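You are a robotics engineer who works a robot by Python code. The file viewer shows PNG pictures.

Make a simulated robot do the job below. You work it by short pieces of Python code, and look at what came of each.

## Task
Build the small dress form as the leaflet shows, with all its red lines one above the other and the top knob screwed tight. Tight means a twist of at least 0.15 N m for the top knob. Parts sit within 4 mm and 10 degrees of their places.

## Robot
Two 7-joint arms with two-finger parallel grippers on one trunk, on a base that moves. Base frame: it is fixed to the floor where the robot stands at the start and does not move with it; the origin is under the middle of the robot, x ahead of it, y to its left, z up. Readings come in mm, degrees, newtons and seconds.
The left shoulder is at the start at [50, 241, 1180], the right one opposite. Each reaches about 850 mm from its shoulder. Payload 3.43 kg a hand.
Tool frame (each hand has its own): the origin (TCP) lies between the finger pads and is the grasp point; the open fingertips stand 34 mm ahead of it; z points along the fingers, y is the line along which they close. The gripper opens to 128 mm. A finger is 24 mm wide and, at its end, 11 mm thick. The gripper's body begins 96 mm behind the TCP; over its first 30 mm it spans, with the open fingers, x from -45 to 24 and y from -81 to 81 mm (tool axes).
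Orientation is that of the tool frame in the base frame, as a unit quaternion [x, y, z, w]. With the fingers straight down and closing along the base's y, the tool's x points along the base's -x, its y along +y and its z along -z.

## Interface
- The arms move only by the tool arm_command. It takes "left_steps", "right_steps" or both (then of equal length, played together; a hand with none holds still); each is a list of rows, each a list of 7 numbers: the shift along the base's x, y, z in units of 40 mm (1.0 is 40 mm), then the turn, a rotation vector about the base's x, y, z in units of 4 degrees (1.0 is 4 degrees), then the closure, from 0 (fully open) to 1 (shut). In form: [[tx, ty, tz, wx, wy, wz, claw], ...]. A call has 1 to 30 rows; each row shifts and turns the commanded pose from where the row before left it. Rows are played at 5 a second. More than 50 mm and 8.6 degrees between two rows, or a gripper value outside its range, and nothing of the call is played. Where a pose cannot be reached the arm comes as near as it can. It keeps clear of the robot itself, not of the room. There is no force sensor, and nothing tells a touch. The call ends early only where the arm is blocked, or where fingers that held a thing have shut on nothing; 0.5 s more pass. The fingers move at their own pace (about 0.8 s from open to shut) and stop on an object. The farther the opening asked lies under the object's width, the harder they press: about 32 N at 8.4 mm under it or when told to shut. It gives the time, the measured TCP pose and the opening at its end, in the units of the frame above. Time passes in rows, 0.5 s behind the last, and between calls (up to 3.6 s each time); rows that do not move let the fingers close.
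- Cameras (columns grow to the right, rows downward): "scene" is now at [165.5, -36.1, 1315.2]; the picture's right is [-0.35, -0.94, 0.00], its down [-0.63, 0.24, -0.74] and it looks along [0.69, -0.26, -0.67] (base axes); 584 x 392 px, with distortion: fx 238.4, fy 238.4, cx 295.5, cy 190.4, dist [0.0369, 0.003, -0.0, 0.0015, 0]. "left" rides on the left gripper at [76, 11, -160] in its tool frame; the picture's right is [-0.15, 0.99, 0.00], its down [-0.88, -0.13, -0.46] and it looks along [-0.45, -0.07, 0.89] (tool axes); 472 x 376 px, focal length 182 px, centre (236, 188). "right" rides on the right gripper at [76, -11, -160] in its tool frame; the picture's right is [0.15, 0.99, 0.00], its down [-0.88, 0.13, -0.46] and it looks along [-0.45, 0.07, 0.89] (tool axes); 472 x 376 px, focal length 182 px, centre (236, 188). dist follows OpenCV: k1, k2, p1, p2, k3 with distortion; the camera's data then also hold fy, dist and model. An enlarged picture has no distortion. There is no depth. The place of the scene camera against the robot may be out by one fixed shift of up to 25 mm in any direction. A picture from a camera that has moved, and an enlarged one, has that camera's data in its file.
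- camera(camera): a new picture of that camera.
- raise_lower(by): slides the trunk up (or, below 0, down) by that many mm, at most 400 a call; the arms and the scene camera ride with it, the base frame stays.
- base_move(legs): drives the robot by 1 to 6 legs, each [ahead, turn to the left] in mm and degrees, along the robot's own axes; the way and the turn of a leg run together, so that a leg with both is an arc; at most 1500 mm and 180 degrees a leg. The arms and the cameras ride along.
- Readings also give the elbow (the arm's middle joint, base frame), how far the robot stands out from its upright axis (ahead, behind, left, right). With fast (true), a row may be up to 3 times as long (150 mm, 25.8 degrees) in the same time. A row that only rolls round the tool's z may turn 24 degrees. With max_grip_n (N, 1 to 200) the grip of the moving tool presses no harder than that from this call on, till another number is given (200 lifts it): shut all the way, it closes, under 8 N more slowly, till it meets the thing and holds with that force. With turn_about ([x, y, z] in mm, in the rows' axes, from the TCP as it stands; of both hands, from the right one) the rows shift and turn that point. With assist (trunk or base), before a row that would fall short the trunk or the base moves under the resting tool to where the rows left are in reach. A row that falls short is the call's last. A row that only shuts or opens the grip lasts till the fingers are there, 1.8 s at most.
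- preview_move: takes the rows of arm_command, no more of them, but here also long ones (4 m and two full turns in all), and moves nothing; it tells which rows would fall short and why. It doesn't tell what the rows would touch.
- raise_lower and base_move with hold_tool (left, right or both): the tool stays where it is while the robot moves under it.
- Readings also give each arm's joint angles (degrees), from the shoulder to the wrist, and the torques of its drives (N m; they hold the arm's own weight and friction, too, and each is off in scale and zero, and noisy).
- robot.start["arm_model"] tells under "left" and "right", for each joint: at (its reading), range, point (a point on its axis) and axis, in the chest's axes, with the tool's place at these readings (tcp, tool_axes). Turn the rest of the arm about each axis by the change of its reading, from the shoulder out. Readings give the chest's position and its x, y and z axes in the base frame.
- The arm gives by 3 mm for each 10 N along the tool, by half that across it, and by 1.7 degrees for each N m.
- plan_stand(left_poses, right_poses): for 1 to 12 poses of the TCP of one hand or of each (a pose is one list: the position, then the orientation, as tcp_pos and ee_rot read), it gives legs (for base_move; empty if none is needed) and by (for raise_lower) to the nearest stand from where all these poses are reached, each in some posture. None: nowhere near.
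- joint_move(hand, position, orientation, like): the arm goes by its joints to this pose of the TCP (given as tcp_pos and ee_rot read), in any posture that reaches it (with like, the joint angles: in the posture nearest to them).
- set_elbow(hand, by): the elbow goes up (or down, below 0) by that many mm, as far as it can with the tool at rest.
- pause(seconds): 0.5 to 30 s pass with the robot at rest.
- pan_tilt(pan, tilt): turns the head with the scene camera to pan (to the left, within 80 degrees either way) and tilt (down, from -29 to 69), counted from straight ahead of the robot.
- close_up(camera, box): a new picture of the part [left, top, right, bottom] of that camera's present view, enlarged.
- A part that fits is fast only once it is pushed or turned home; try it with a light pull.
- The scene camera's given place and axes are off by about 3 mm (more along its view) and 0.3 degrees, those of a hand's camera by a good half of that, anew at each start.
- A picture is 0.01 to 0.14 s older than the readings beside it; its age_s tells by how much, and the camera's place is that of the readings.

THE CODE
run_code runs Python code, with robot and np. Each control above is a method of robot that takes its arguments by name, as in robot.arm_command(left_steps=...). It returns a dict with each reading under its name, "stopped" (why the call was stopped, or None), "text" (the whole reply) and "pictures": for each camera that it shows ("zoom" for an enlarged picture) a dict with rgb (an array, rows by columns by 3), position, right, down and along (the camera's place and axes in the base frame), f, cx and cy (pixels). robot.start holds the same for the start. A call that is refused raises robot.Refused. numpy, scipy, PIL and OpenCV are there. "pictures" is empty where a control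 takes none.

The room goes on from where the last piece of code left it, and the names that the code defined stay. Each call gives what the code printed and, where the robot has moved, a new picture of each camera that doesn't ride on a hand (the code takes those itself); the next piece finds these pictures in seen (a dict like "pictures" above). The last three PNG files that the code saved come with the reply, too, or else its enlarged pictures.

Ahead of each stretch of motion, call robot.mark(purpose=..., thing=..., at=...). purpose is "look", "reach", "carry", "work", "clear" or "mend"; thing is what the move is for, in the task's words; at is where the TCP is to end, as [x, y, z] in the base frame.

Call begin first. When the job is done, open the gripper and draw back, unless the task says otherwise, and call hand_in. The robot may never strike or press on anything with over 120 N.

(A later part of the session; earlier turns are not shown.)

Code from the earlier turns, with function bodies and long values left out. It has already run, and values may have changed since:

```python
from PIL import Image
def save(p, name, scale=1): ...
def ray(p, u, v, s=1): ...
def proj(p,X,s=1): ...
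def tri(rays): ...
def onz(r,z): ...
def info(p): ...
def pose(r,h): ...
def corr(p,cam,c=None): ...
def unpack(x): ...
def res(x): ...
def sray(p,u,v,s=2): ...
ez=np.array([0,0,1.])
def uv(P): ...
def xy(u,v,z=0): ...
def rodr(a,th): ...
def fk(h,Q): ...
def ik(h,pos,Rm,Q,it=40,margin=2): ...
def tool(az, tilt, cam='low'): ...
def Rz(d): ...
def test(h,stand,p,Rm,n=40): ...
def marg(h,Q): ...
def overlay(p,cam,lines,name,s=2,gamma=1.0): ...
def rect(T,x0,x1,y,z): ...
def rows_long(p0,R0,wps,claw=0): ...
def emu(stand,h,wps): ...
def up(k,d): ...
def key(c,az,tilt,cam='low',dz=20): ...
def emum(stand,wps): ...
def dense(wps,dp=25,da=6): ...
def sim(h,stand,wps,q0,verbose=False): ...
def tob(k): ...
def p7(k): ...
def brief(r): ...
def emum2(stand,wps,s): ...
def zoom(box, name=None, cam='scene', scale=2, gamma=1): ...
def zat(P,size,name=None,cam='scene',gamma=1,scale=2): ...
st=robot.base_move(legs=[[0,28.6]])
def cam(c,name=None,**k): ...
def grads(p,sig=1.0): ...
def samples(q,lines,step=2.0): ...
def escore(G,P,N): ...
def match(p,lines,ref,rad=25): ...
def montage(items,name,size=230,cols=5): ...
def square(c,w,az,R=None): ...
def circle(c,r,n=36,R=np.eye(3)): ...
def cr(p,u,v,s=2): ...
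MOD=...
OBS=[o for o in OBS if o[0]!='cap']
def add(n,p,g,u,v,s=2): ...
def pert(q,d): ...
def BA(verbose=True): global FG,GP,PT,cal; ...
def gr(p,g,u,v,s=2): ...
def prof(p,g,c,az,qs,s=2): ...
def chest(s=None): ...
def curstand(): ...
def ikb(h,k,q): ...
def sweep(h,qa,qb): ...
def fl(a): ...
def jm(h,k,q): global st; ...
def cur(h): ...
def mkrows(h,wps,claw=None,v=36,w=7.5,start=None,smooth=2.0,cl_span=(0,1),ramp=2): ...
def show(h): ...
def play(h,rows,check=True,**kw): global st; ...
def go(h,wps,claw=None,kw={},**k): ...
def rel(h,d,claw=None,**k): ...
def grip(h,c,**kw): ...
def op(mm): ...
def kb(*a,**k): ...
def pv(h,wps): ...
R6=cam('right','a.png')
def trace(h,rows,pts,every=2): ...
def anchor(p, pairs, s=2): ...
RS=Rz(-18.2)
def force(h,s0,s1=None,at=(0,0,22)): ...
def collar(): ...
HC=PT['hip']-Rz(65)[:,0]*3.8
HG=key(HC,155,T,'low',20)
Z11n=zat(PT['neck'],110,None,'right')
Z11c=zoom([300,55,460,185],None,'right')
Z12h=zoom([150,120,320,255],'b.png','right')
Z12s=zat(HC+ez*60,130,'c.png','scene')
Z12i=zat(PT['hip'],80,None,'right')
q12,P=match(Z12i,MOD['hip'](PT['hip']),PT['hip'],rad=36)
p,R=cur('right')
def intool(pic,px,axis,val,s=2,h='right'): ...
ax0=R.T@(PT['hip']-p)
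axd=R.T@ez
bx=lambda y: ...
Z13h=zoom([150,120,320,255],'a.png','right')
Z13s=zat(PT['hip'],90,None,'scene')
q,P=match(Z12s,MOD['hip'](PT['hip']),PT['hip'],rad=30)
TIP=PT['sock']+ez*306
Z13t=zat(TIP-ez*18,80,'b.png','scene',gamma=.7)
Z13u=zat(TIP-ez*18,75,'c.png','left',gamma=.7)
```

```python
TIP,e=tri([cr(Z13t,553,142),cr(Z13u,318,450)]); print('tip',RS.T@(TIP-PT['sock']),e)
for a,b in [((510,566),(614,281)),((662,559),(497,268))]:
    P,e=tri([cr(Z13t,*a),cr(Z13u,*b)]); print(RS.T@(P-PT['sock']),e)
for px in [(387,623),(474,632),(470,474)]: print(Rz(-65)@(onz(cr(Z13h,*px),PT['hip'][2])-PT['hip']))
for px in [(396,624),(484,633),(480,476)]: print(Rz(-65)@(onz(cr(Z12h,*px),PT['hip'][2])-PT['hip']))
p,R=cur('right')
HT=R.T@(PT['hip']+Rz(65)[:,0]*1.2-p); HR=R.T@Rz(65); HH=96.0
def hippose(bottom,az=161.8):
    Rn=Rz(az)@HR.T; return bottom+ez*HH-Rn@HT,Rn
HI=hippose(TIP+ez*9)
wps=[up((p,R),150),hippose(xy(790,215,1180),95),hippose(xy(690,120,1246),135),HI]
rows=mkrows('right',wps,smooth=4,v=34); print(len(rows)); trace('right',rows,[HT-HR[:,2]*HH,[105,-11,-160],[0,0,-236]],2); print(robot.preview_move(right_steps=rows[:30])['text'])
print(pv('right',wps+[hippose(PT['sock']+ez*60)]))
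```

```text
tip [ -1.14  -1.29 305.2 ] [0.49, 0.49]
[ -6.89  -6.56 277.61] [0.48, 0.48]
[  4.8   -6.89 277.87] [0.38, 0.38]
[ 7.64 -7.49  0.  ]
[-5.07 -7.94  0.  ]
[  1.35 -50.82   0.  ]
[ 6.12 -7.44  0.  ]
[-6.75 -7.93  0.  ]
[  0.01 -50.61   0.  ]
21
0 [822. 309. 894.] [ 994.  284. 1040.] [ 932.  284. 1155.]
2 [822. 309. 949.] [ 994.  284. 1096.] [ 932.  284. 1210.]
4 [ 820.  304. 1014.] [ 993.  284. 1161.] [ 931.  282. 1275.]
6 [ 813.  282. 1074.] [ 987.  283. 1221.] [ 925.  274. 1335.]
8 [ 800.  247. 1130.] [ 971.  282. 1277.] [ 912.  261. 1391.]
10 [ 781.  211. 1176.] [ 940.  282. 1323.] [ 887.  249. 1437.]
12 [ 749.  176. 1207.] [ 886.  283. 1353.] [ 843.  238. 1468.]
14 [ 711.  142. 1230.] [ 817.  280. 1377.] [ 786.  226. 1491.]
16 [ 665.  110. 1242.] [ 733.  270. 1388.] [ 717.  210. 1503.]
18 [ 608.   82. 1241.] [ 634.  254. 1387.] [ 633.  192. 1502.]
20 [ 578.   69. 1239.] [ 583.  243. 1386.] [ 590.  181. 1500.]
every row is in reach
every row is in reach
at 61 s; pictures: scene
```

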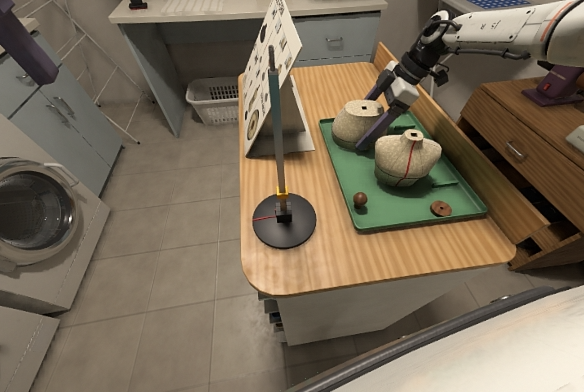

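```python
robot.mark(purpose='carry',thing='hips part of the dress form',at=fl(hippose(PT['sock']+ez*60)[0]))
st=robot.pan_tilt(pan=-20,tilt=30)
wps=[up(cur('right'),150),hippose(xy(790,215,1185),95),hippose(xy(685,118,1250),136)]
go('right',wps,smooth=4,v=34)
Z14h=zoom([150,120,320,255],'a.png','right')
Z14t=zat(TIP-ez*18,80,'b.png','scene',gamma=.7,scale=1); Z14u=zat(TIP-ez*18,75,None,'left')
```

```text
right t 67.0 stop None uv [ 692.96  123.23 1300.  ] z [-0.216, -0.38, -0.9] y [0.869, -0.496, 0.0] open 109.1 
  q [137.3, 29.2, -126.7, 57.7, -26.4, 115.0, 69.4] tq [9.28, -1.67, 5.5, -5.08, 0.52, 0.24, 0.04] elb [ 881.  -43. 1429.] chest [453.0, -482.2, 1231.3]
at 67 s; pictures: scene, a.png, b.png
```

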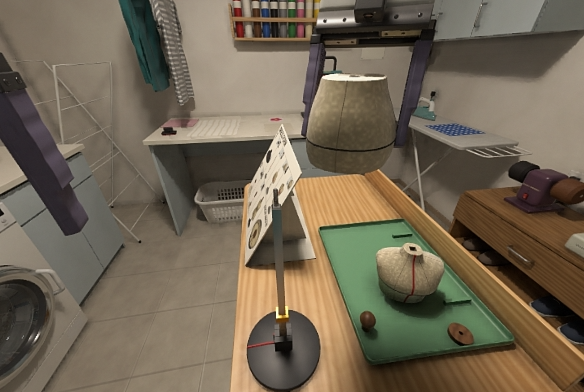

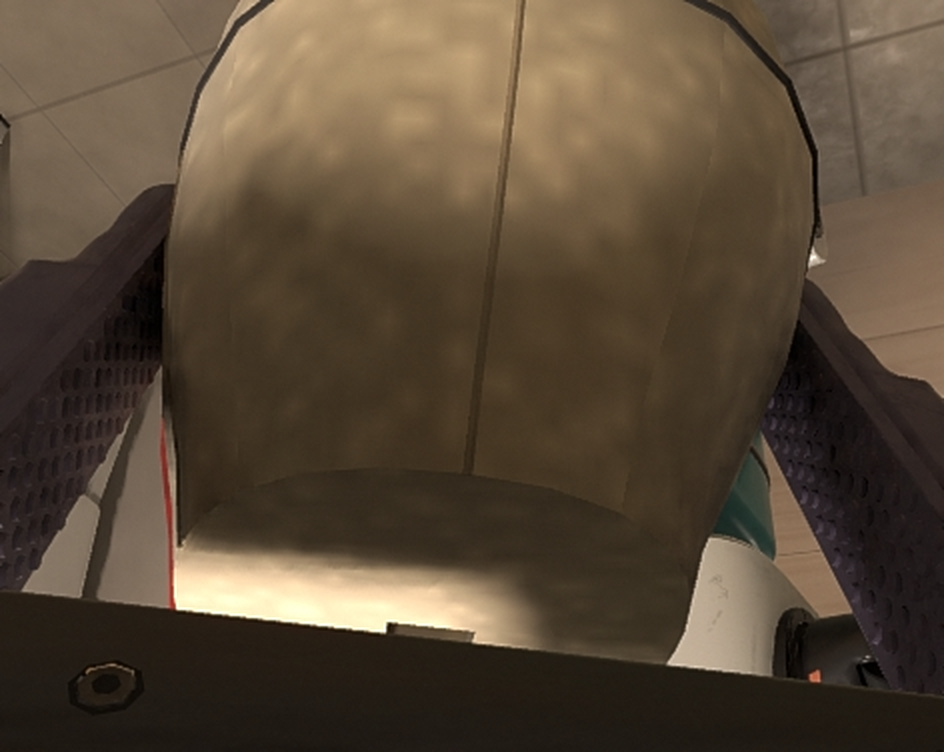

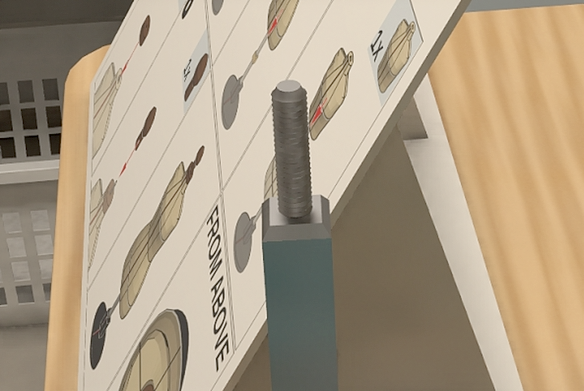

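```python
def hipnow():
    p,R=cur('right'); Rh=R@HR; top=p+R@HT; return top-Rh[:,2]*HH,Rh
go('right',[hippose(TIP+ez*11)],v=22,w=5)
b,Rh=hipnow(); print(RS.T@(b-TIP),RS.T@Rh[:,2])
L15=cam('left')
Z15s=zat(TIP+ez*25,270,'a.png','scene',gamma=.7); Z15l=zoom([0,130,150,260],'b.png','left',gamma=.7); R15=cam('right','c.png')
```

```text
right t 69.1 stop None uv [ 582.85   79.28 1289.4 ] z [-0.029, -0.437, -0.899] y [0.998, -0.063, -0.002] open 109.1 
  q [134.7, 13.0, -122.4, 56.9, -22.2, 115.2, 56.6] tq [9.95, 0.64, 4.81, -5.72, 0.66, 0.24, 0.03] elb [ 793.  -31. 1439.] chest [453.1, -482.3, 1230.8]
[-0.33  0.94 10.88] [0. 0. 1.]
at 69 s; pictures: scene, a.png, b.png, c.png
```

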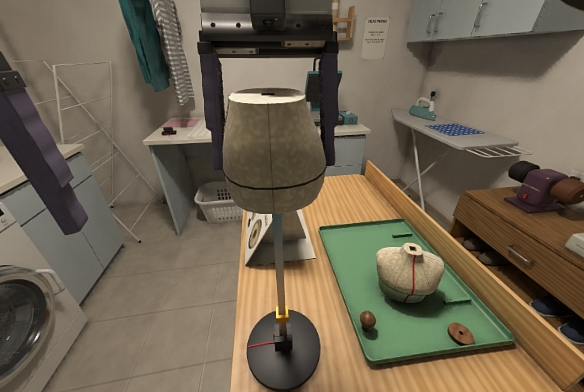

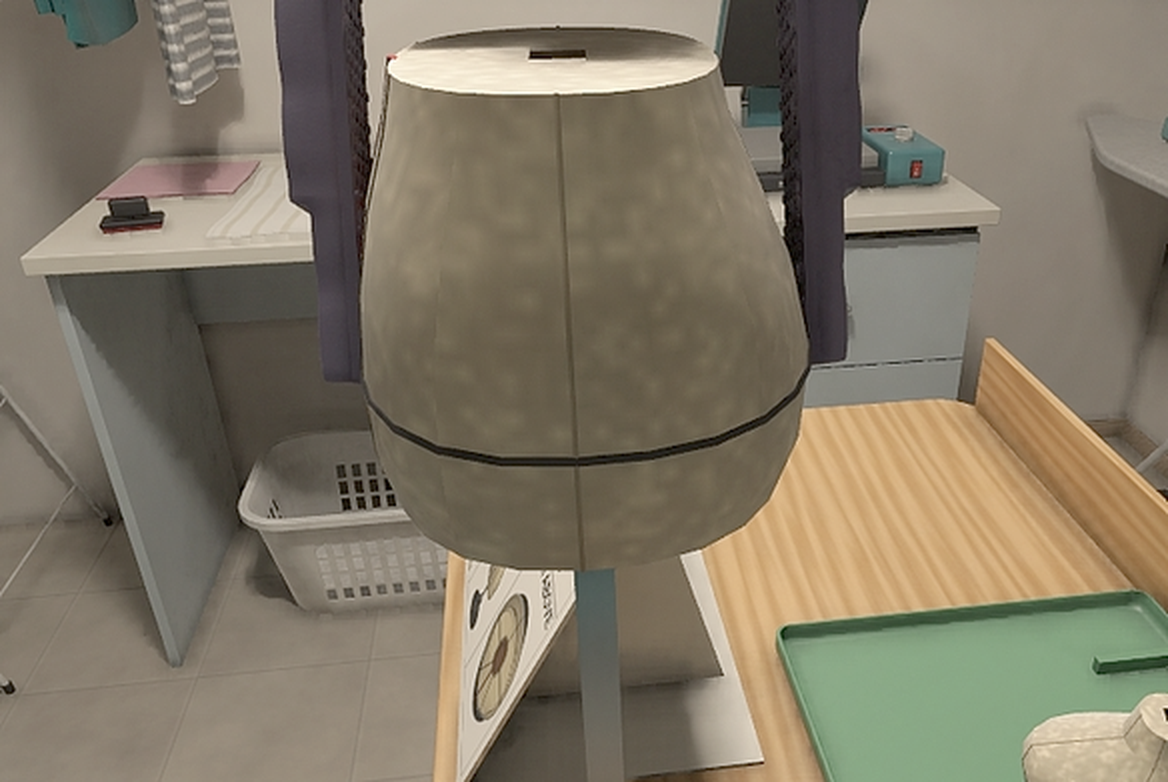

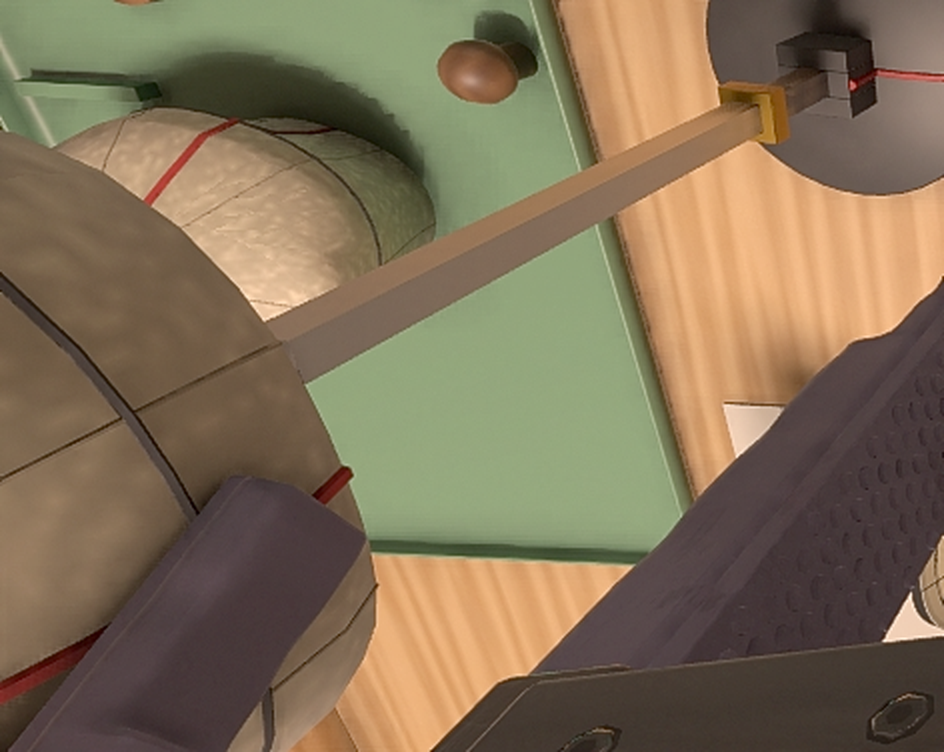

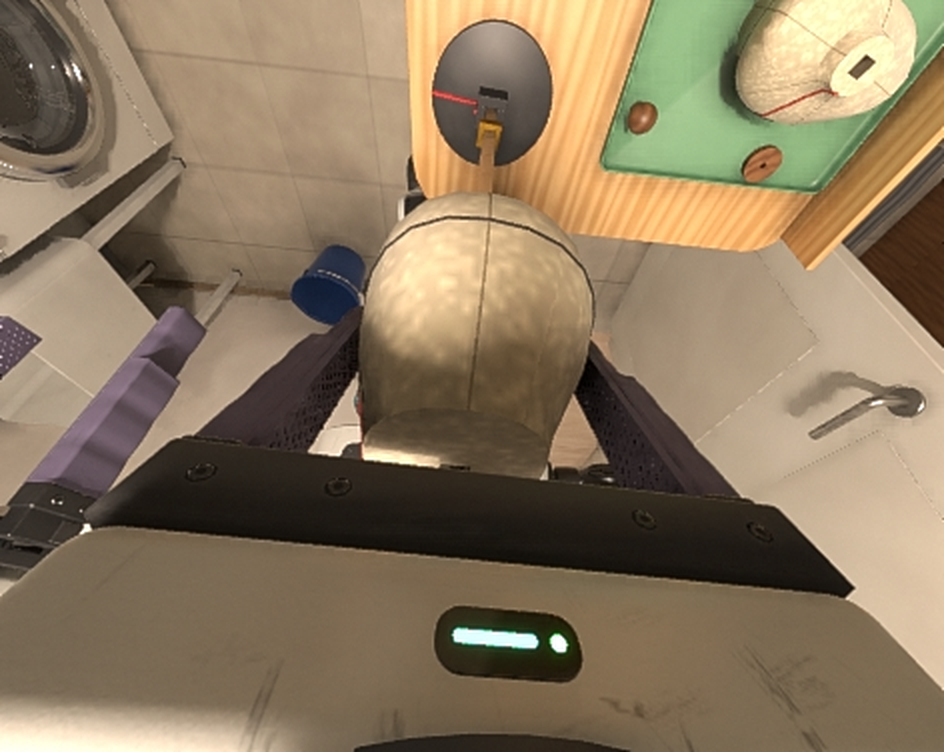

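```python
def onp(r,axis,val,O=None):
    O=TIP if O is None else O; o,d=r; o=RS.T@(o-O); d=RS.T@d; return o+d*(val-o[axis])/d[axis]
print('tip scene',onp(cr(Z14t,288.5,85,1),1,0))
print('pole scene',onp(cr(Z15s,577,573),1,-6),onp(cr(Z15s,614,573),1,-6))
print('hole',onp(cr(Z15s,557,55),1,0),'seam top',onp(cr(Z15s,559,94),1,-49.7),'far seam',onp(cr(Z15s,558,27),1,49.7),'band',onp(cr(Z15s,577,461),1,-76),'bot',onp(cr(Z15s,582,570),1,-71))
for z in (10,12):
    print([onp(cr(Z15l,*px),2,z) for px in [(279,343),(349,471),(377,586)]])
print('pole left',onp(cr(Z15l,305,383),0,-6),onp(cr(Z15l,267,322),0,6))
```

```text
tip scene [0.53 0.   3.75]
pole scene [ -4.41  -6.   -29.81] [  6.17  -6.   -30.53]
hole [ -1.44   0.   108.64] seam top [ -0.35 -49.7  109.05] far seam [ -1.88  49.7  108.5 ] band [ -0.49 -76.    46.44] bot [ -0.99 -71.    17.3 ]
[array([-45.12, -30.28,  10.  ]), array([-49.31,  -0.37,  10.  ]), array([-45.85,  31.11,  10.  ])]
[array([-47.31, -31.61,  12.  ]), array([-51.45,  -2.02,  12.  ]), array([-48.03,  29.11,  12.  ])]
pole left [ -6.     5.61 -28.04] [  6.    -5.55 -35.88]
at 69 s; pictures: none, as the robot has not moved
```

```python
sA=st; p,R=cur('right'); d=RS@np.array([1.3,-0.4,0])
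go('right',[(p+d-ez*4,R),(p+d-ez*17,R)],v=6,smooth=0,ramp=1); F_=force('right',sA); print('F',F_,RS.T@(hipnow()[0]-TIP))
assert F_[2]<4
rel('right',[0,0,-27],v=7,ramp=1); F_=force('right',sA); print('F',F_,RS.T@(hipnow()[0]-TIP))
Z16h=zoom([150,120,320,255],'a.png','right',scale=1); Z16l=zoom([0,130,150,260],'b.png','left',gamma=.7,scale=1)
```

```text
right t 70.2 stop None uv [ 584.69   77.27 1272.1 ] z [-0.029, -0.437, -0.899] y [0.998, -0.065, -0.001] open 109.1 
  q [134.2, 14.6, -122.6, 61.0, -23.0, 112.1, 57.0] tq [9.53, 0.79, 4.96, -5.79, 0.57, 0.29, -0.06] elb [ 799.  -28. 1433.] chest [453.1, -482.3, 1230.8]
F [-0.31 -0.05  0.35] [ 1.65 -0.94 -6.42]
right t 71.6 stop None uv [ 583.33   77.75 1244.5 ] z [-0.029, -0.437, -0.899] y [0.998, -0.065, -0.001] open 109.1 
  q [132.9, 16.4, -123.0, 65.8, -24.4, 107.8, 57.2] tq [9.87, 1.06, 5.62, -5.52, 0.52, 0.29, -0.06] elb [ 812.  -25. 1430.] chest [453.0, -482.2, 1230.8]
F [-0.34 -0.27 -0.32] [  0.26  -0.56 -34.02]
at 72 s; pictures: scene, a.png, b.png
```

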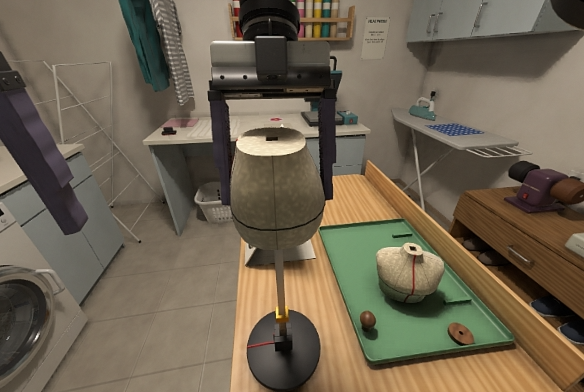

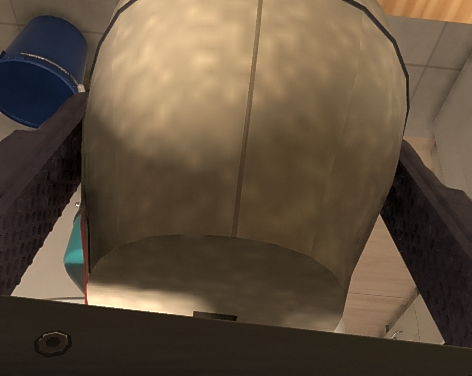

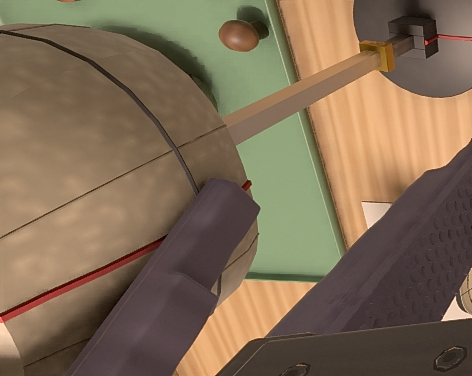

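```python
sA=st
rel('right',RS@np.array([0.3,0.5,-105]),v=18); F_=force('right',sA); print('F',F_,RS.T@(hipnow()[0]-PT['sock']))
assert np.linalg.norm(F_)<6
sA=st; dz=hipnow()[0][2]-(PT['sock'][2]+60)
rel('right',RS@np.array([0.3,0.5,-(dz-2)]),v=18); F_=force('right',sA); print('F',F_,RS.T@(hipnow()[0]-PT['sock']))
R17=cam('right','a.png',s=1); Z17l=zoom([0,110,180,250],'b.png','left',gamma=.7)
```

```text
right t 73.5 stop None uv [ 585.57   76.66 1139.9 ] z [-0.029, -0.437, -0.899] y [0.998, -0.065, -0.001] open 109.1 
  q [126.9, 19.9, -126.6, 78.6, -29.2, 92.8, 56.6] tq [10.27, 0.66, 6.16, -5.04, 0.53, 0.31, 0.05] elb [ 825.   -4. 1397.] chest [452.3, -483.6, 1230.1]
F [ 0.14  0.25 -0.28] [  1.43  -2.77 166.58]
right t 75.4 stop None uv [ 584.23   79.52 1034.7 ] z [-0.029, -0.437, -0.899] y [0.998, -0.065, -0.001] open 109.1 
  q [113.9, 22.3, -124.1, 82.7, -40.1, 83.1, 58.5] tq [10.76, 0.33, 7.34, -3.31, 0.55, 0.28, 0.05] elb [ 833.   25. 1339.] chest [453.2, -483.5, 1230.6]
F [ 0.49  0.68 -0.22] [-0.11 -0.01 61.38]
at 75 s; pictures: scene, a.png, b.png
```

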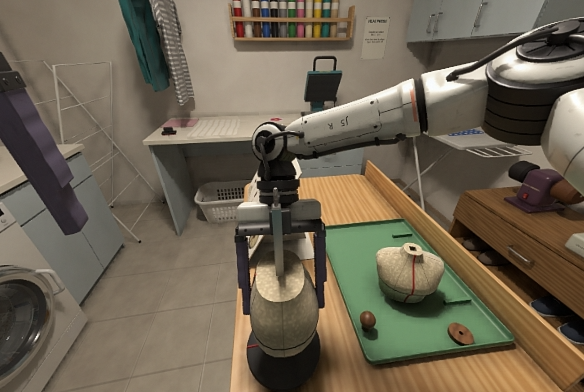

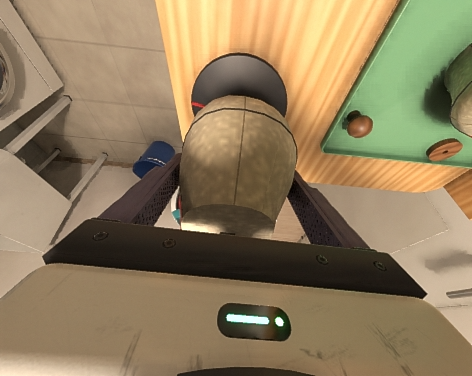

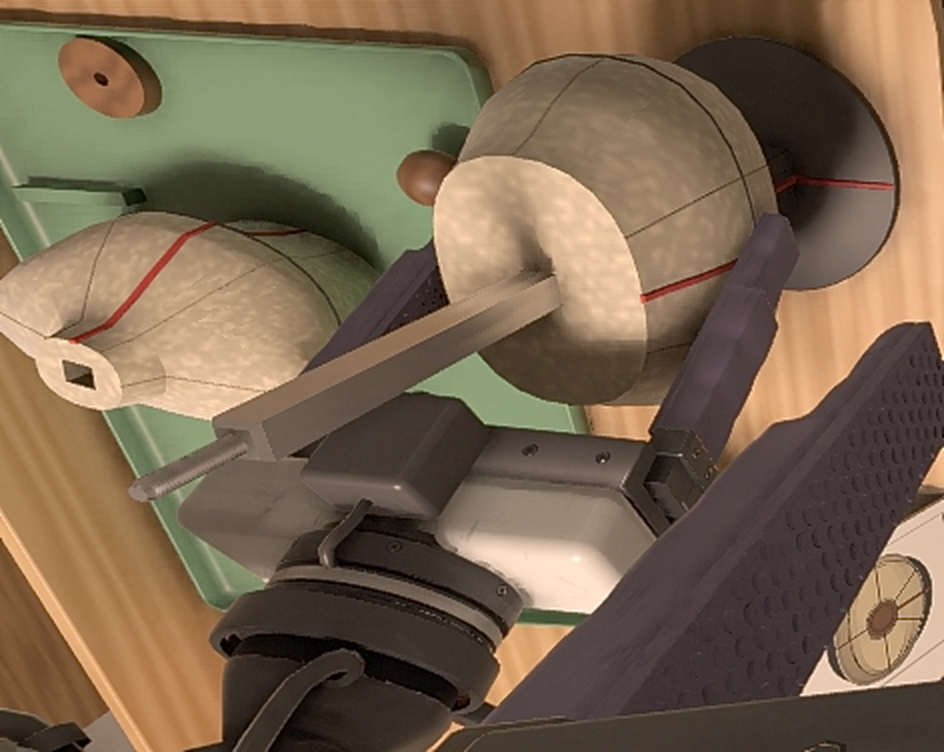

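```python
sA=st
for i in range(4):
    play('right',[[0,0,-3.5/40,0,0,0,1.0]]); F_=force('right',sA); print('F',F_,RS.T@(hipnow()[0]-PT['sock']))
    if F_[2]>3: break
overlay(Z11c,'right',[],'a.png')
print('chest back',prof(R6,'R4',PT['neck'],57,[(312,327),(296,358),(283,386),(262,440)]))
```

```text
right t 76.0 stop None uv [ 585.73   79.69 1033.9 ] z [-0.029, -0.437, -0.899] y [0.998, -0.065, -0.001] open 109.1 
  q [113.7, 22.3, -124.2, 82.6, -40.2, 82.9, 58.4] tq [8.84, -0.38, 5.83, -3.02, 0.19, 0.01, -0.05] elb [ 829.   25. 1341.] chest [451.8, -483.9, 1230.3]
F [0.17 0.45 5.21] [ 1.38  0.27 60.58]
chest back [(55.2, 903.1), (52.7, 923.3), (47.7, 937.0), (29.4, 955.5)]
at 76 s; pictures: scene, a.png
```

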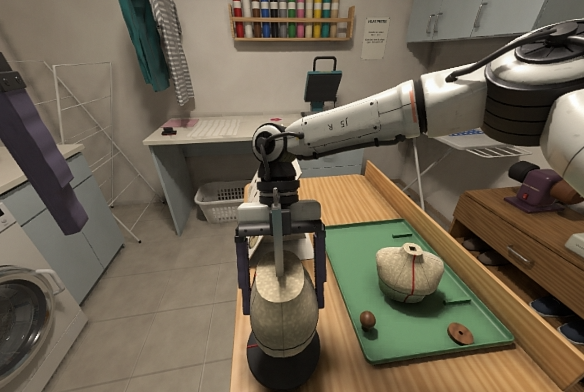

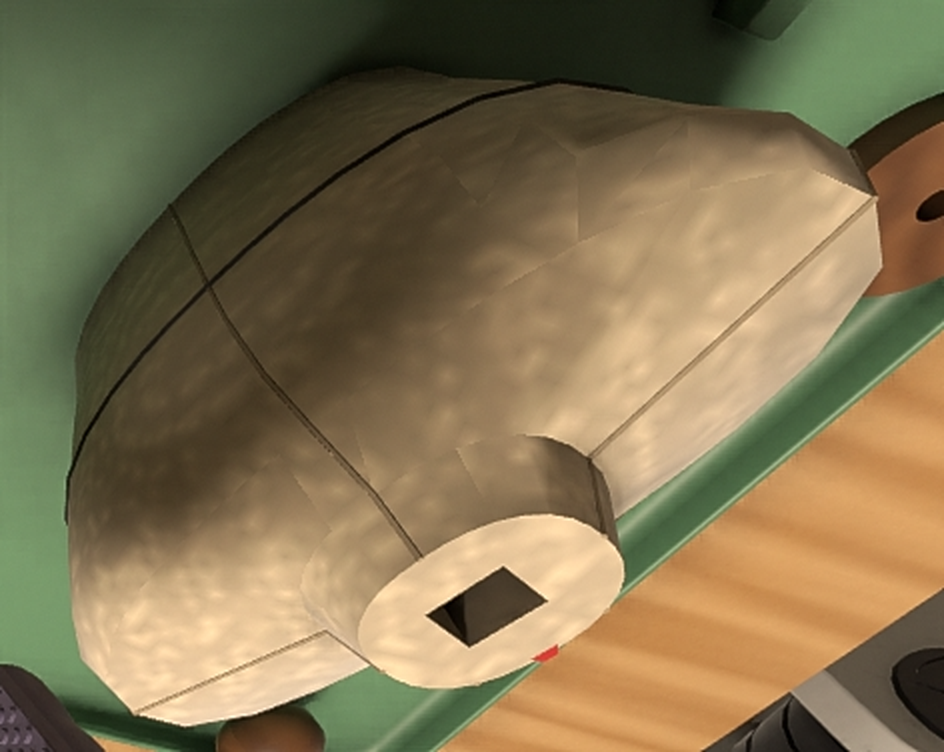

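```python
BA(False); print(PT['neck'],PT['sock'],PT['cap'],PT['ball'])
print('chest back',prof(Z11c,'R11',PT['neck'],57,[(172,204),(208,286),(230,328),(262,372),(372,492),(423,557)]))
print([ (Rz(-237)@(onz(gr(Z11c,'R11',*q),z)-PT['neck'])).round(1) for q,z in [((875,197),982),((135,712),982),((546,654),1009)]])
CC=PT['neck']+Rz(237)[:,0]*8; CC[2]=940
CG=key(CC,147,12,'up',14)
p,R=cur('right')
wps=[(p-R[:,2]*115+ez*5,R),kb((720,150,1110),300,8,'low',14),up(CG,105)]
rows=mkrows('right',wps,smooth=2.5); print(len(rows)); trace('right',rows,[[0,-72,34],[0,72,34],[105,-11,-160]],1)
dR=Rz(161.8-237); CT=(TIP+ez*(126+14)+dR@(CG[0]-PT['neck']),dR@CG[1])
print(pv('right',wps+[CG,up(CG,150),(xy(720,110,CT[0][2]),Rz(-45)@CG[1]),CT,up(CT,-165)]))
```

```text
{'scene': array([ 7.55,  5.08,  3.93, -0.06,  0.11,  0.45, -0.58,  2.95, -7.41]), 'left': array([ 2.35,  0.12, -1.39,  0.06, -0.08, -0.07]), 'right': array([-1.84, -1.58,  2.2 ,  0.02,  0.2 ,  0.03])} [11.42 64.81 33.57] [ 1.   -1.9   0.03] 50.98639063182152 137
[ 881.49  -62.67 1007.63] [579.53 -72.99 923.73] [ 904.74 -189.02  892.09] [ 745.89 -107.9   910.36]
chest back [(36.5, 883.4), (44.3, 937.6), (45.6, 957.2), (42.1, 970.4), (22.1, 991.5), (16.7, 1006.0)]
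[array([ -3.3,  65.9, -25.6]), array([ -1.8, -64.8, -25.6]), array([16.2,  0.5,  1.4])]
17
0 [ 513.   74. 1014.] [ 657.   65. 1014.] [ 586.  249. 1142.]
1 [ 514.   84. 1035.] [ 658.   75. 1035.] [ 586.  259. 1163.]
2 [ 515.   99. 1066.] [ 659.   89. 1066.] [ 587.  274. 1195.]
3 [ 519.  111. 1093.] [ 663.  104. 1093.] [ 589.  286. 1223.]
4 [ 533.  117. 1106.] [ 677.  118. 1105.] [ 594.  292. 1241.]
5 [ 557.  117. 1106.] [ 700.  132. 1104.] [ 602.  289. 1250.]
6 [ 583.  115. 1103.] [ 724.  146. 1099.] [ 612.  283. 1255.]
7 [ 611.  113. 1098.] [ 747.  160. 1095.] [ 623.  274. 1260.]
8 [ 639.  112. 1093.] [ 769.  174. 1091.] [ 636.  264. 1264.]
9 [ 667.  109. 1087.] [ 789.  185. 1085.] [ 653.  251. 1265.]
10 [ 695.  103. 1078.] [ 807.  193. 1075.] [ 672.  236. 1263.]
11 [ 723.   98. 1068.] [ 825.  199. 1064.] [ 694.  221. 1259.]
12 [ 752.   92. 1058.] [ 841.  205. 1054.] [ 718.  205. 1254.]
13 [ 781.   87. 1048.] [ 857.  210. 1044.] [ 744.  189. 1249.]
14 [ 810.   83. 1037.] [ 872.  213. 1034.] [ 772.  173. 1244.]
15 [ 830.   81. 1029.] [ 882.  215. 1028.] [ 791.  163. 1239.]
16 [ 840.   80. 1025.] [ 887.  216. 1025.] [ 801.  158. 1237.]
every row is in reach
at 76 s; pictures: scene
```

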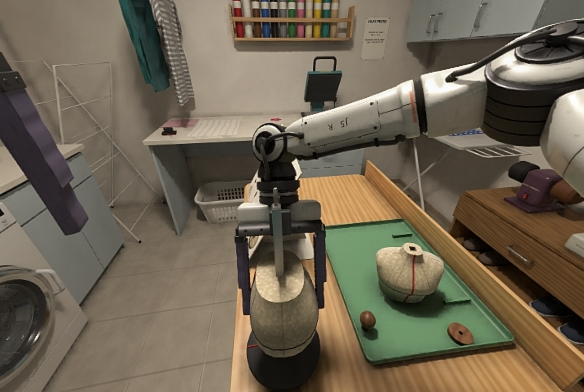

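```python
p,R=cur('right')
robot.mark(purpose='clear',thing='hips part of the dress form',at=fl(p-R[:,2]*115))
play('right',[[0,0,2/40,0,0,0,1.0],[0,0,0,0,0,0,0.0]])
CC=PT['neck']+Rz(237)[:,0]*6.5; CC[2]=944
CG=key(CC,147,12,'up',14)
p,R=cur('right')
robot.mark(purpose='reach',thing='chest part of the dress form',at=fl(CG[0]))
go('right',[(p-R[:,2]*115+ez*8,R),kb((720,155,1122),300,8,'low',14),up(CG,105),CG],smooth=2.5,v=32)
R18=cam('right','a.png')
Z18n=zat(PT['neck'],110,None,'right'); q18,P=match(Z18n,MOD['neck'](PT['neck']),PT['neck'],rad=40); print(onz(ray(corr(Z18n,'right'),*q18),PT['neck'][2])-PT['neck'])
Z18t=zat(TIP-ez*18,80,'b.png','scene',gamma=.7); Z18u=zat(TIP-ez*18,75,'c.png','left',gamma=.7)
```

```text
right t 76.6 stop None uv [ 585.61   79.77 1033.9 ] z [-0.029, -0.437, -0.899] y [0.998, -0.065, -0.001] open 128.0 
  q [113.8, 22.3, -124.2, 82.7, -40.2, 82.9, 58.5] tq [10.25, 0.45, 6.58, -3.12, 0.42, 0.19, -0.02] elb [ 829.   25. 1341.] chest [451.8, -483.5, 1230.1]
right t 81.2 stop None uv [869.04 144.67 957.5 ] z [-0.194, 0.068, -0.979] y [0.323, 0.946, 0.001] open 128.0 
  q [113.7, 77.7, -124.8, 102.0, -79.9, 68.3, -39.7] tq [5.92, -3.41, 7.89, -0.59, 0.13, -0.12, -0.01] elb [1061. -127. 1252.] chest [453.1, -483.5, 1229.5]
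[-1.08 -0.58  0.  ]
at 81 s; pictures: scene, a.png, b.png, c.png
```

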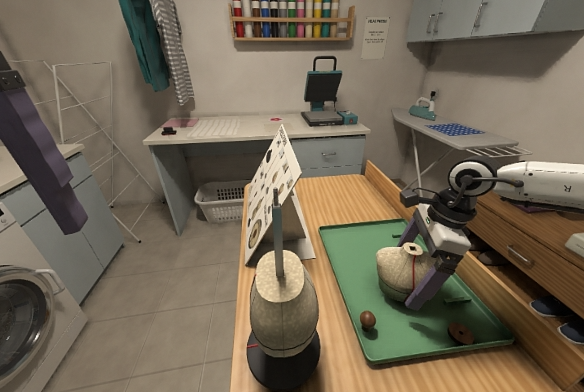

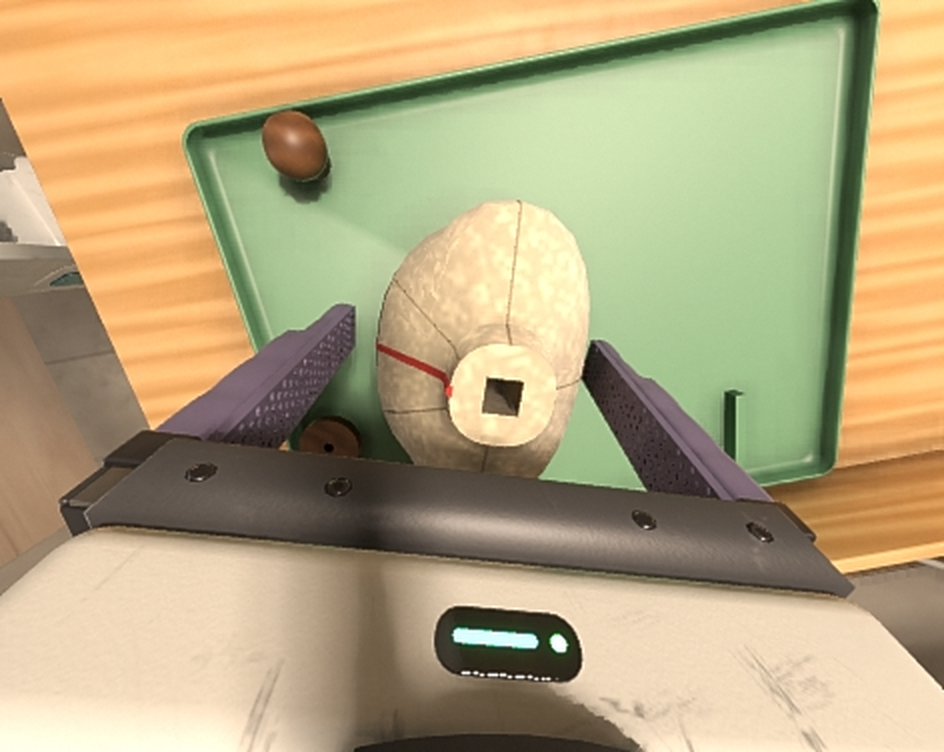

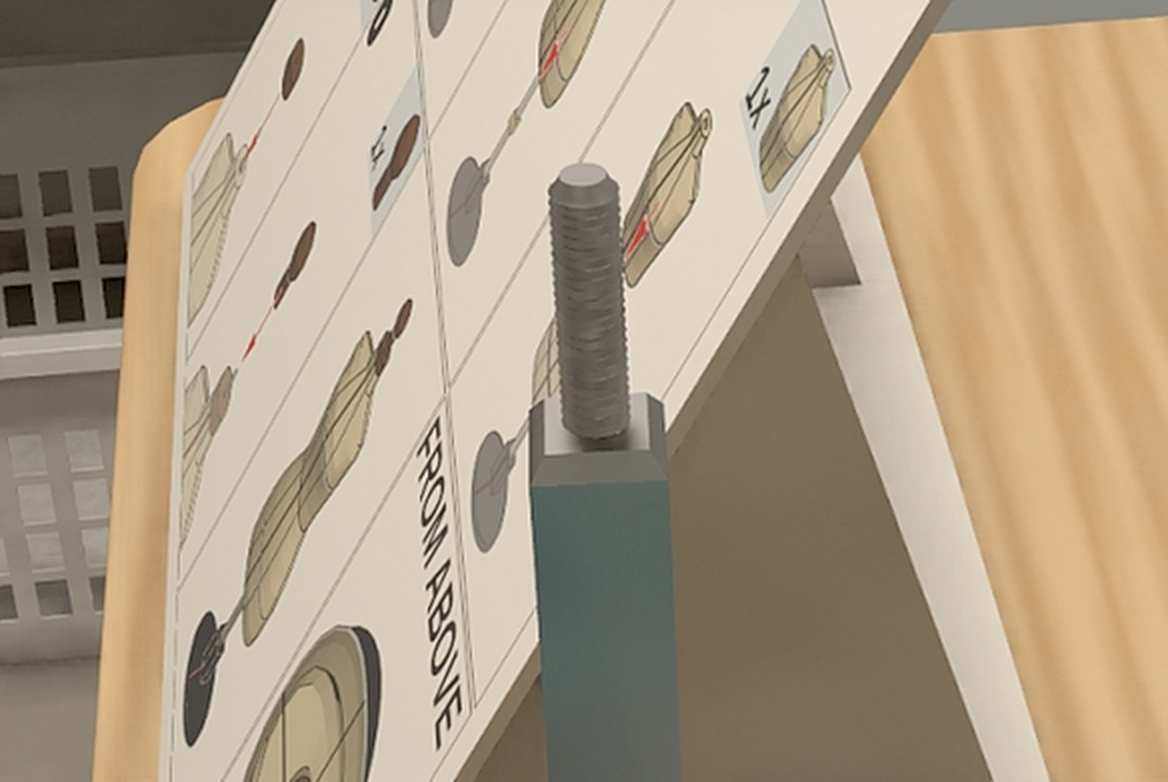

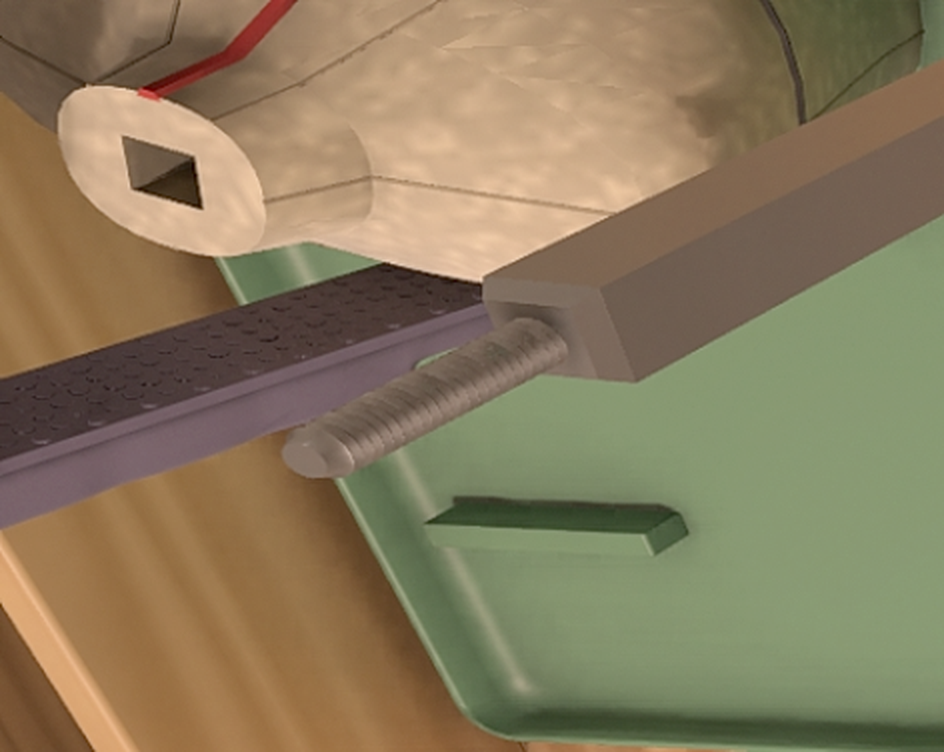

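```python
TIP2,e=tri([cr(Z18t,582,174),cr(Z18u,307,458)]); print('tip',RS.T@(TIP2-PT['sock']),e)
CB=[165,92,315,232]
Z18c=zoom(CB,'a.png','right'); Z18s=zoom([360,225,470,315],None,'scene'); Z18l=zoom([0,135,85,200],None,'left'); s18=st
grip('right',1.0)
Z19c=zoom(CB,'b.png','right'); Z19s=zoom([360,225,470,315],None,'scene'); Z19l=zoom([0,135,85,200],None,'left')
def diffim(a,b): 
    A=a['rgb'].mean(2);B=b['rgb'].mean(2); return np.stack([A,B,B],2).astype(np.uint8)
d1=diffim(Z18s,Z19s); d2=diffim(Z18l,Z19l); Wd=np.zeros((392,584+472,3),np.uint8); Wd[:d1.shape[0],:584]=d1; Wd[:d2.shape[0],584:]=d2; Image.fromarray(Wd).resize((1584,588),Image.LANCZOS).save('c.png')
```

```text
tip [ -1.21  -1.23 307.23] [1.96, 1.96]
right t 82.4 stop None uv [869.72 145.25 957.4 ] z [-0.192, 0.07, -0.979] y [0.323, 0.946, 0.004] open 98.4 
  q [113.7, 77.8, -124.8, 101.9, -79.9, 68.3, -39.8] tq [5.85, -3.4, 7.99, -0.66, 0.24, -0.08, -0.01] elb [1061. -127. 1252.] chest [453.1, -483.5, 1229.5]
at 82 s; pictures: scene, a.png, b.png, c.png
```

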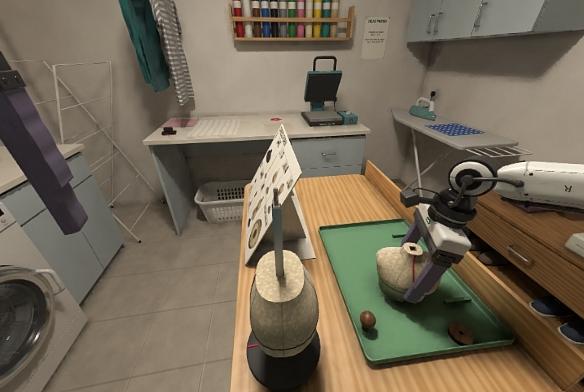

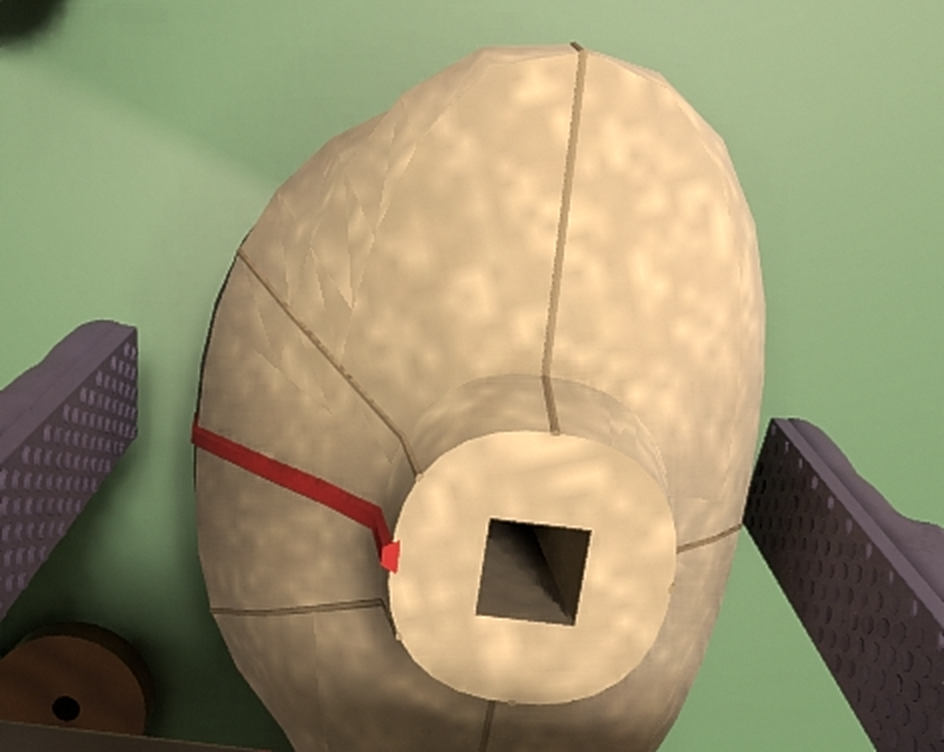

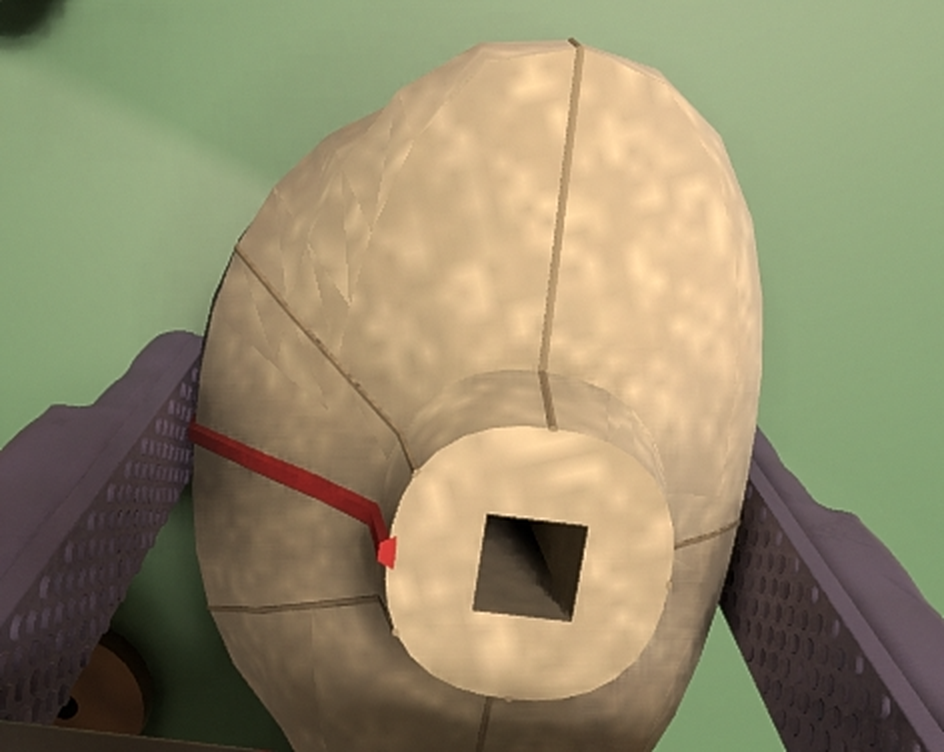

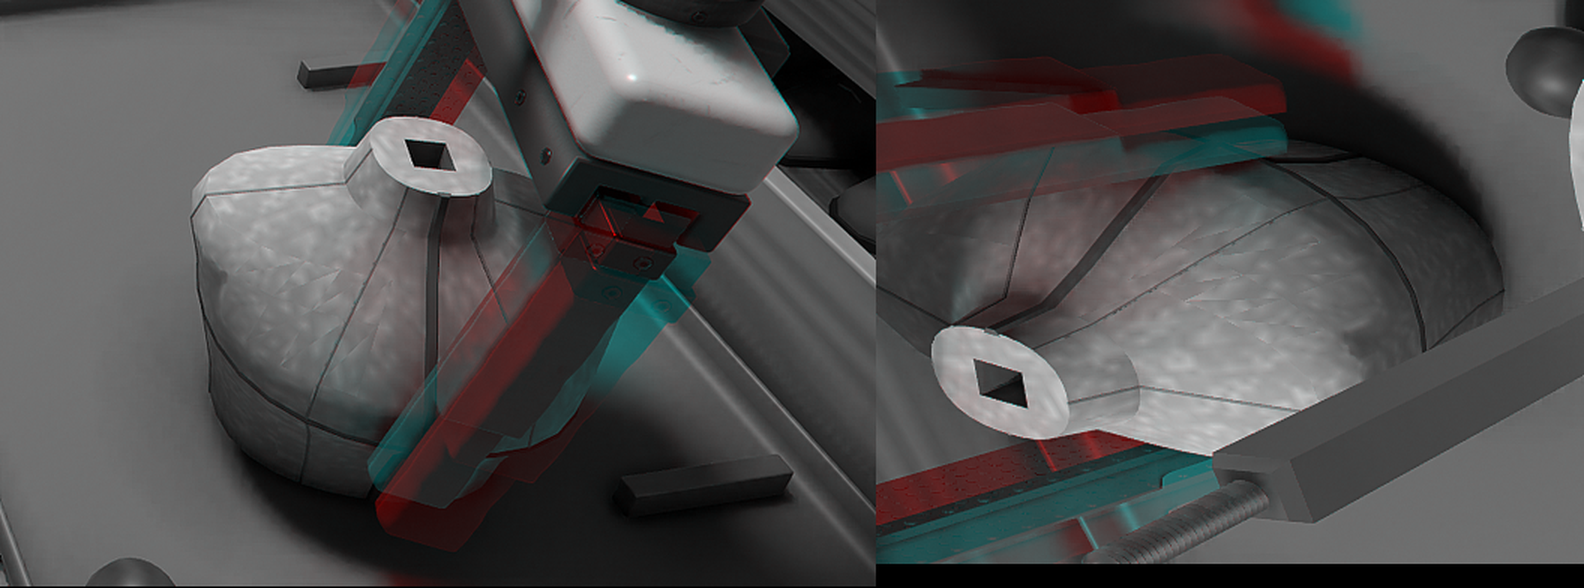

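```python
p,R=cur('right')
C=np.array([onz(cr(Z19c,*px),PT['neck'][2]) for px in [(487,514),(588,526),(572,621),(473,610)]]); E=np.roll(C,-1,0)-C
print(C.mean(0)-PT['neck'],np.linalg.norm(E,axis=1),np.degrees(np.arctan2(E[:,1],E[:,0]))%90)
HT=R.T@((C.mean(0)+PT['neck'])/2-p); HR=R.T@Rz(237); HH=125.5
TIP=np.r_[TIP2[:2],1230.]
robot.mark(purpose='carry',thing='chest part of the dress form',at=fl(hippose(PT['sock']+ez*156)[0]))
wps=[up((p,R),110),hippose(xy(800,130,1180),215),hippose(xy(690,95,1255),185),hippose(TIP+ez*14)]
rows=mkrows('right',wps,smooth=4,v=34); trace('right',rows,[HT-HR[:,2]*HH],3)
play('right',rows)
b,Rh=hipnow(); print(RS.T@(b-TIP),RS.T@Rh[:,2])
Z20c=zoom(CB,'a.png','right'); Z20s=zat(TIP+ez*40,310,'b.png','scene',gamma=.7); Z20l=zoom([0,130,150,260],'c.png','left',gamma=.7)
```

```text
[-1.17 -0.66  0.  ] [12.97 12.96 13.04 12.97] [57.76 58.14 57.81 57.82]
0 [870. 153. 893.]
3 [865. 152. 982.]
6 [ 839.  143. 1076.]
9 [ 799.  130. 1164.]
12 [ 730.  108. 1227.]
15 [ 643.   84. 1250.]
18 [ 579.   69. 1244.]
right t 86.6 stop None uv [ 570.49   68.54 1318.7 ] z [0.01, 0.21, -0.978] y [0.997, -0.073, -0.005] open 98.4 
  q [147.9, 20.6, -108.3, 84.8, -49.2, 97.5, 73.8] tq [7.06, 1.33, 5.53, -6.34, -0.39, -0.08, -0.08] elb [ 840.  -85. 1480.] chest [453.1, -484.2, 1229.8]
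[-0.89  1.81 13.38] [ 0.01 -0.01  1.  ]
at 87 s; pictures: scene, a.png, b.png, c.png
```

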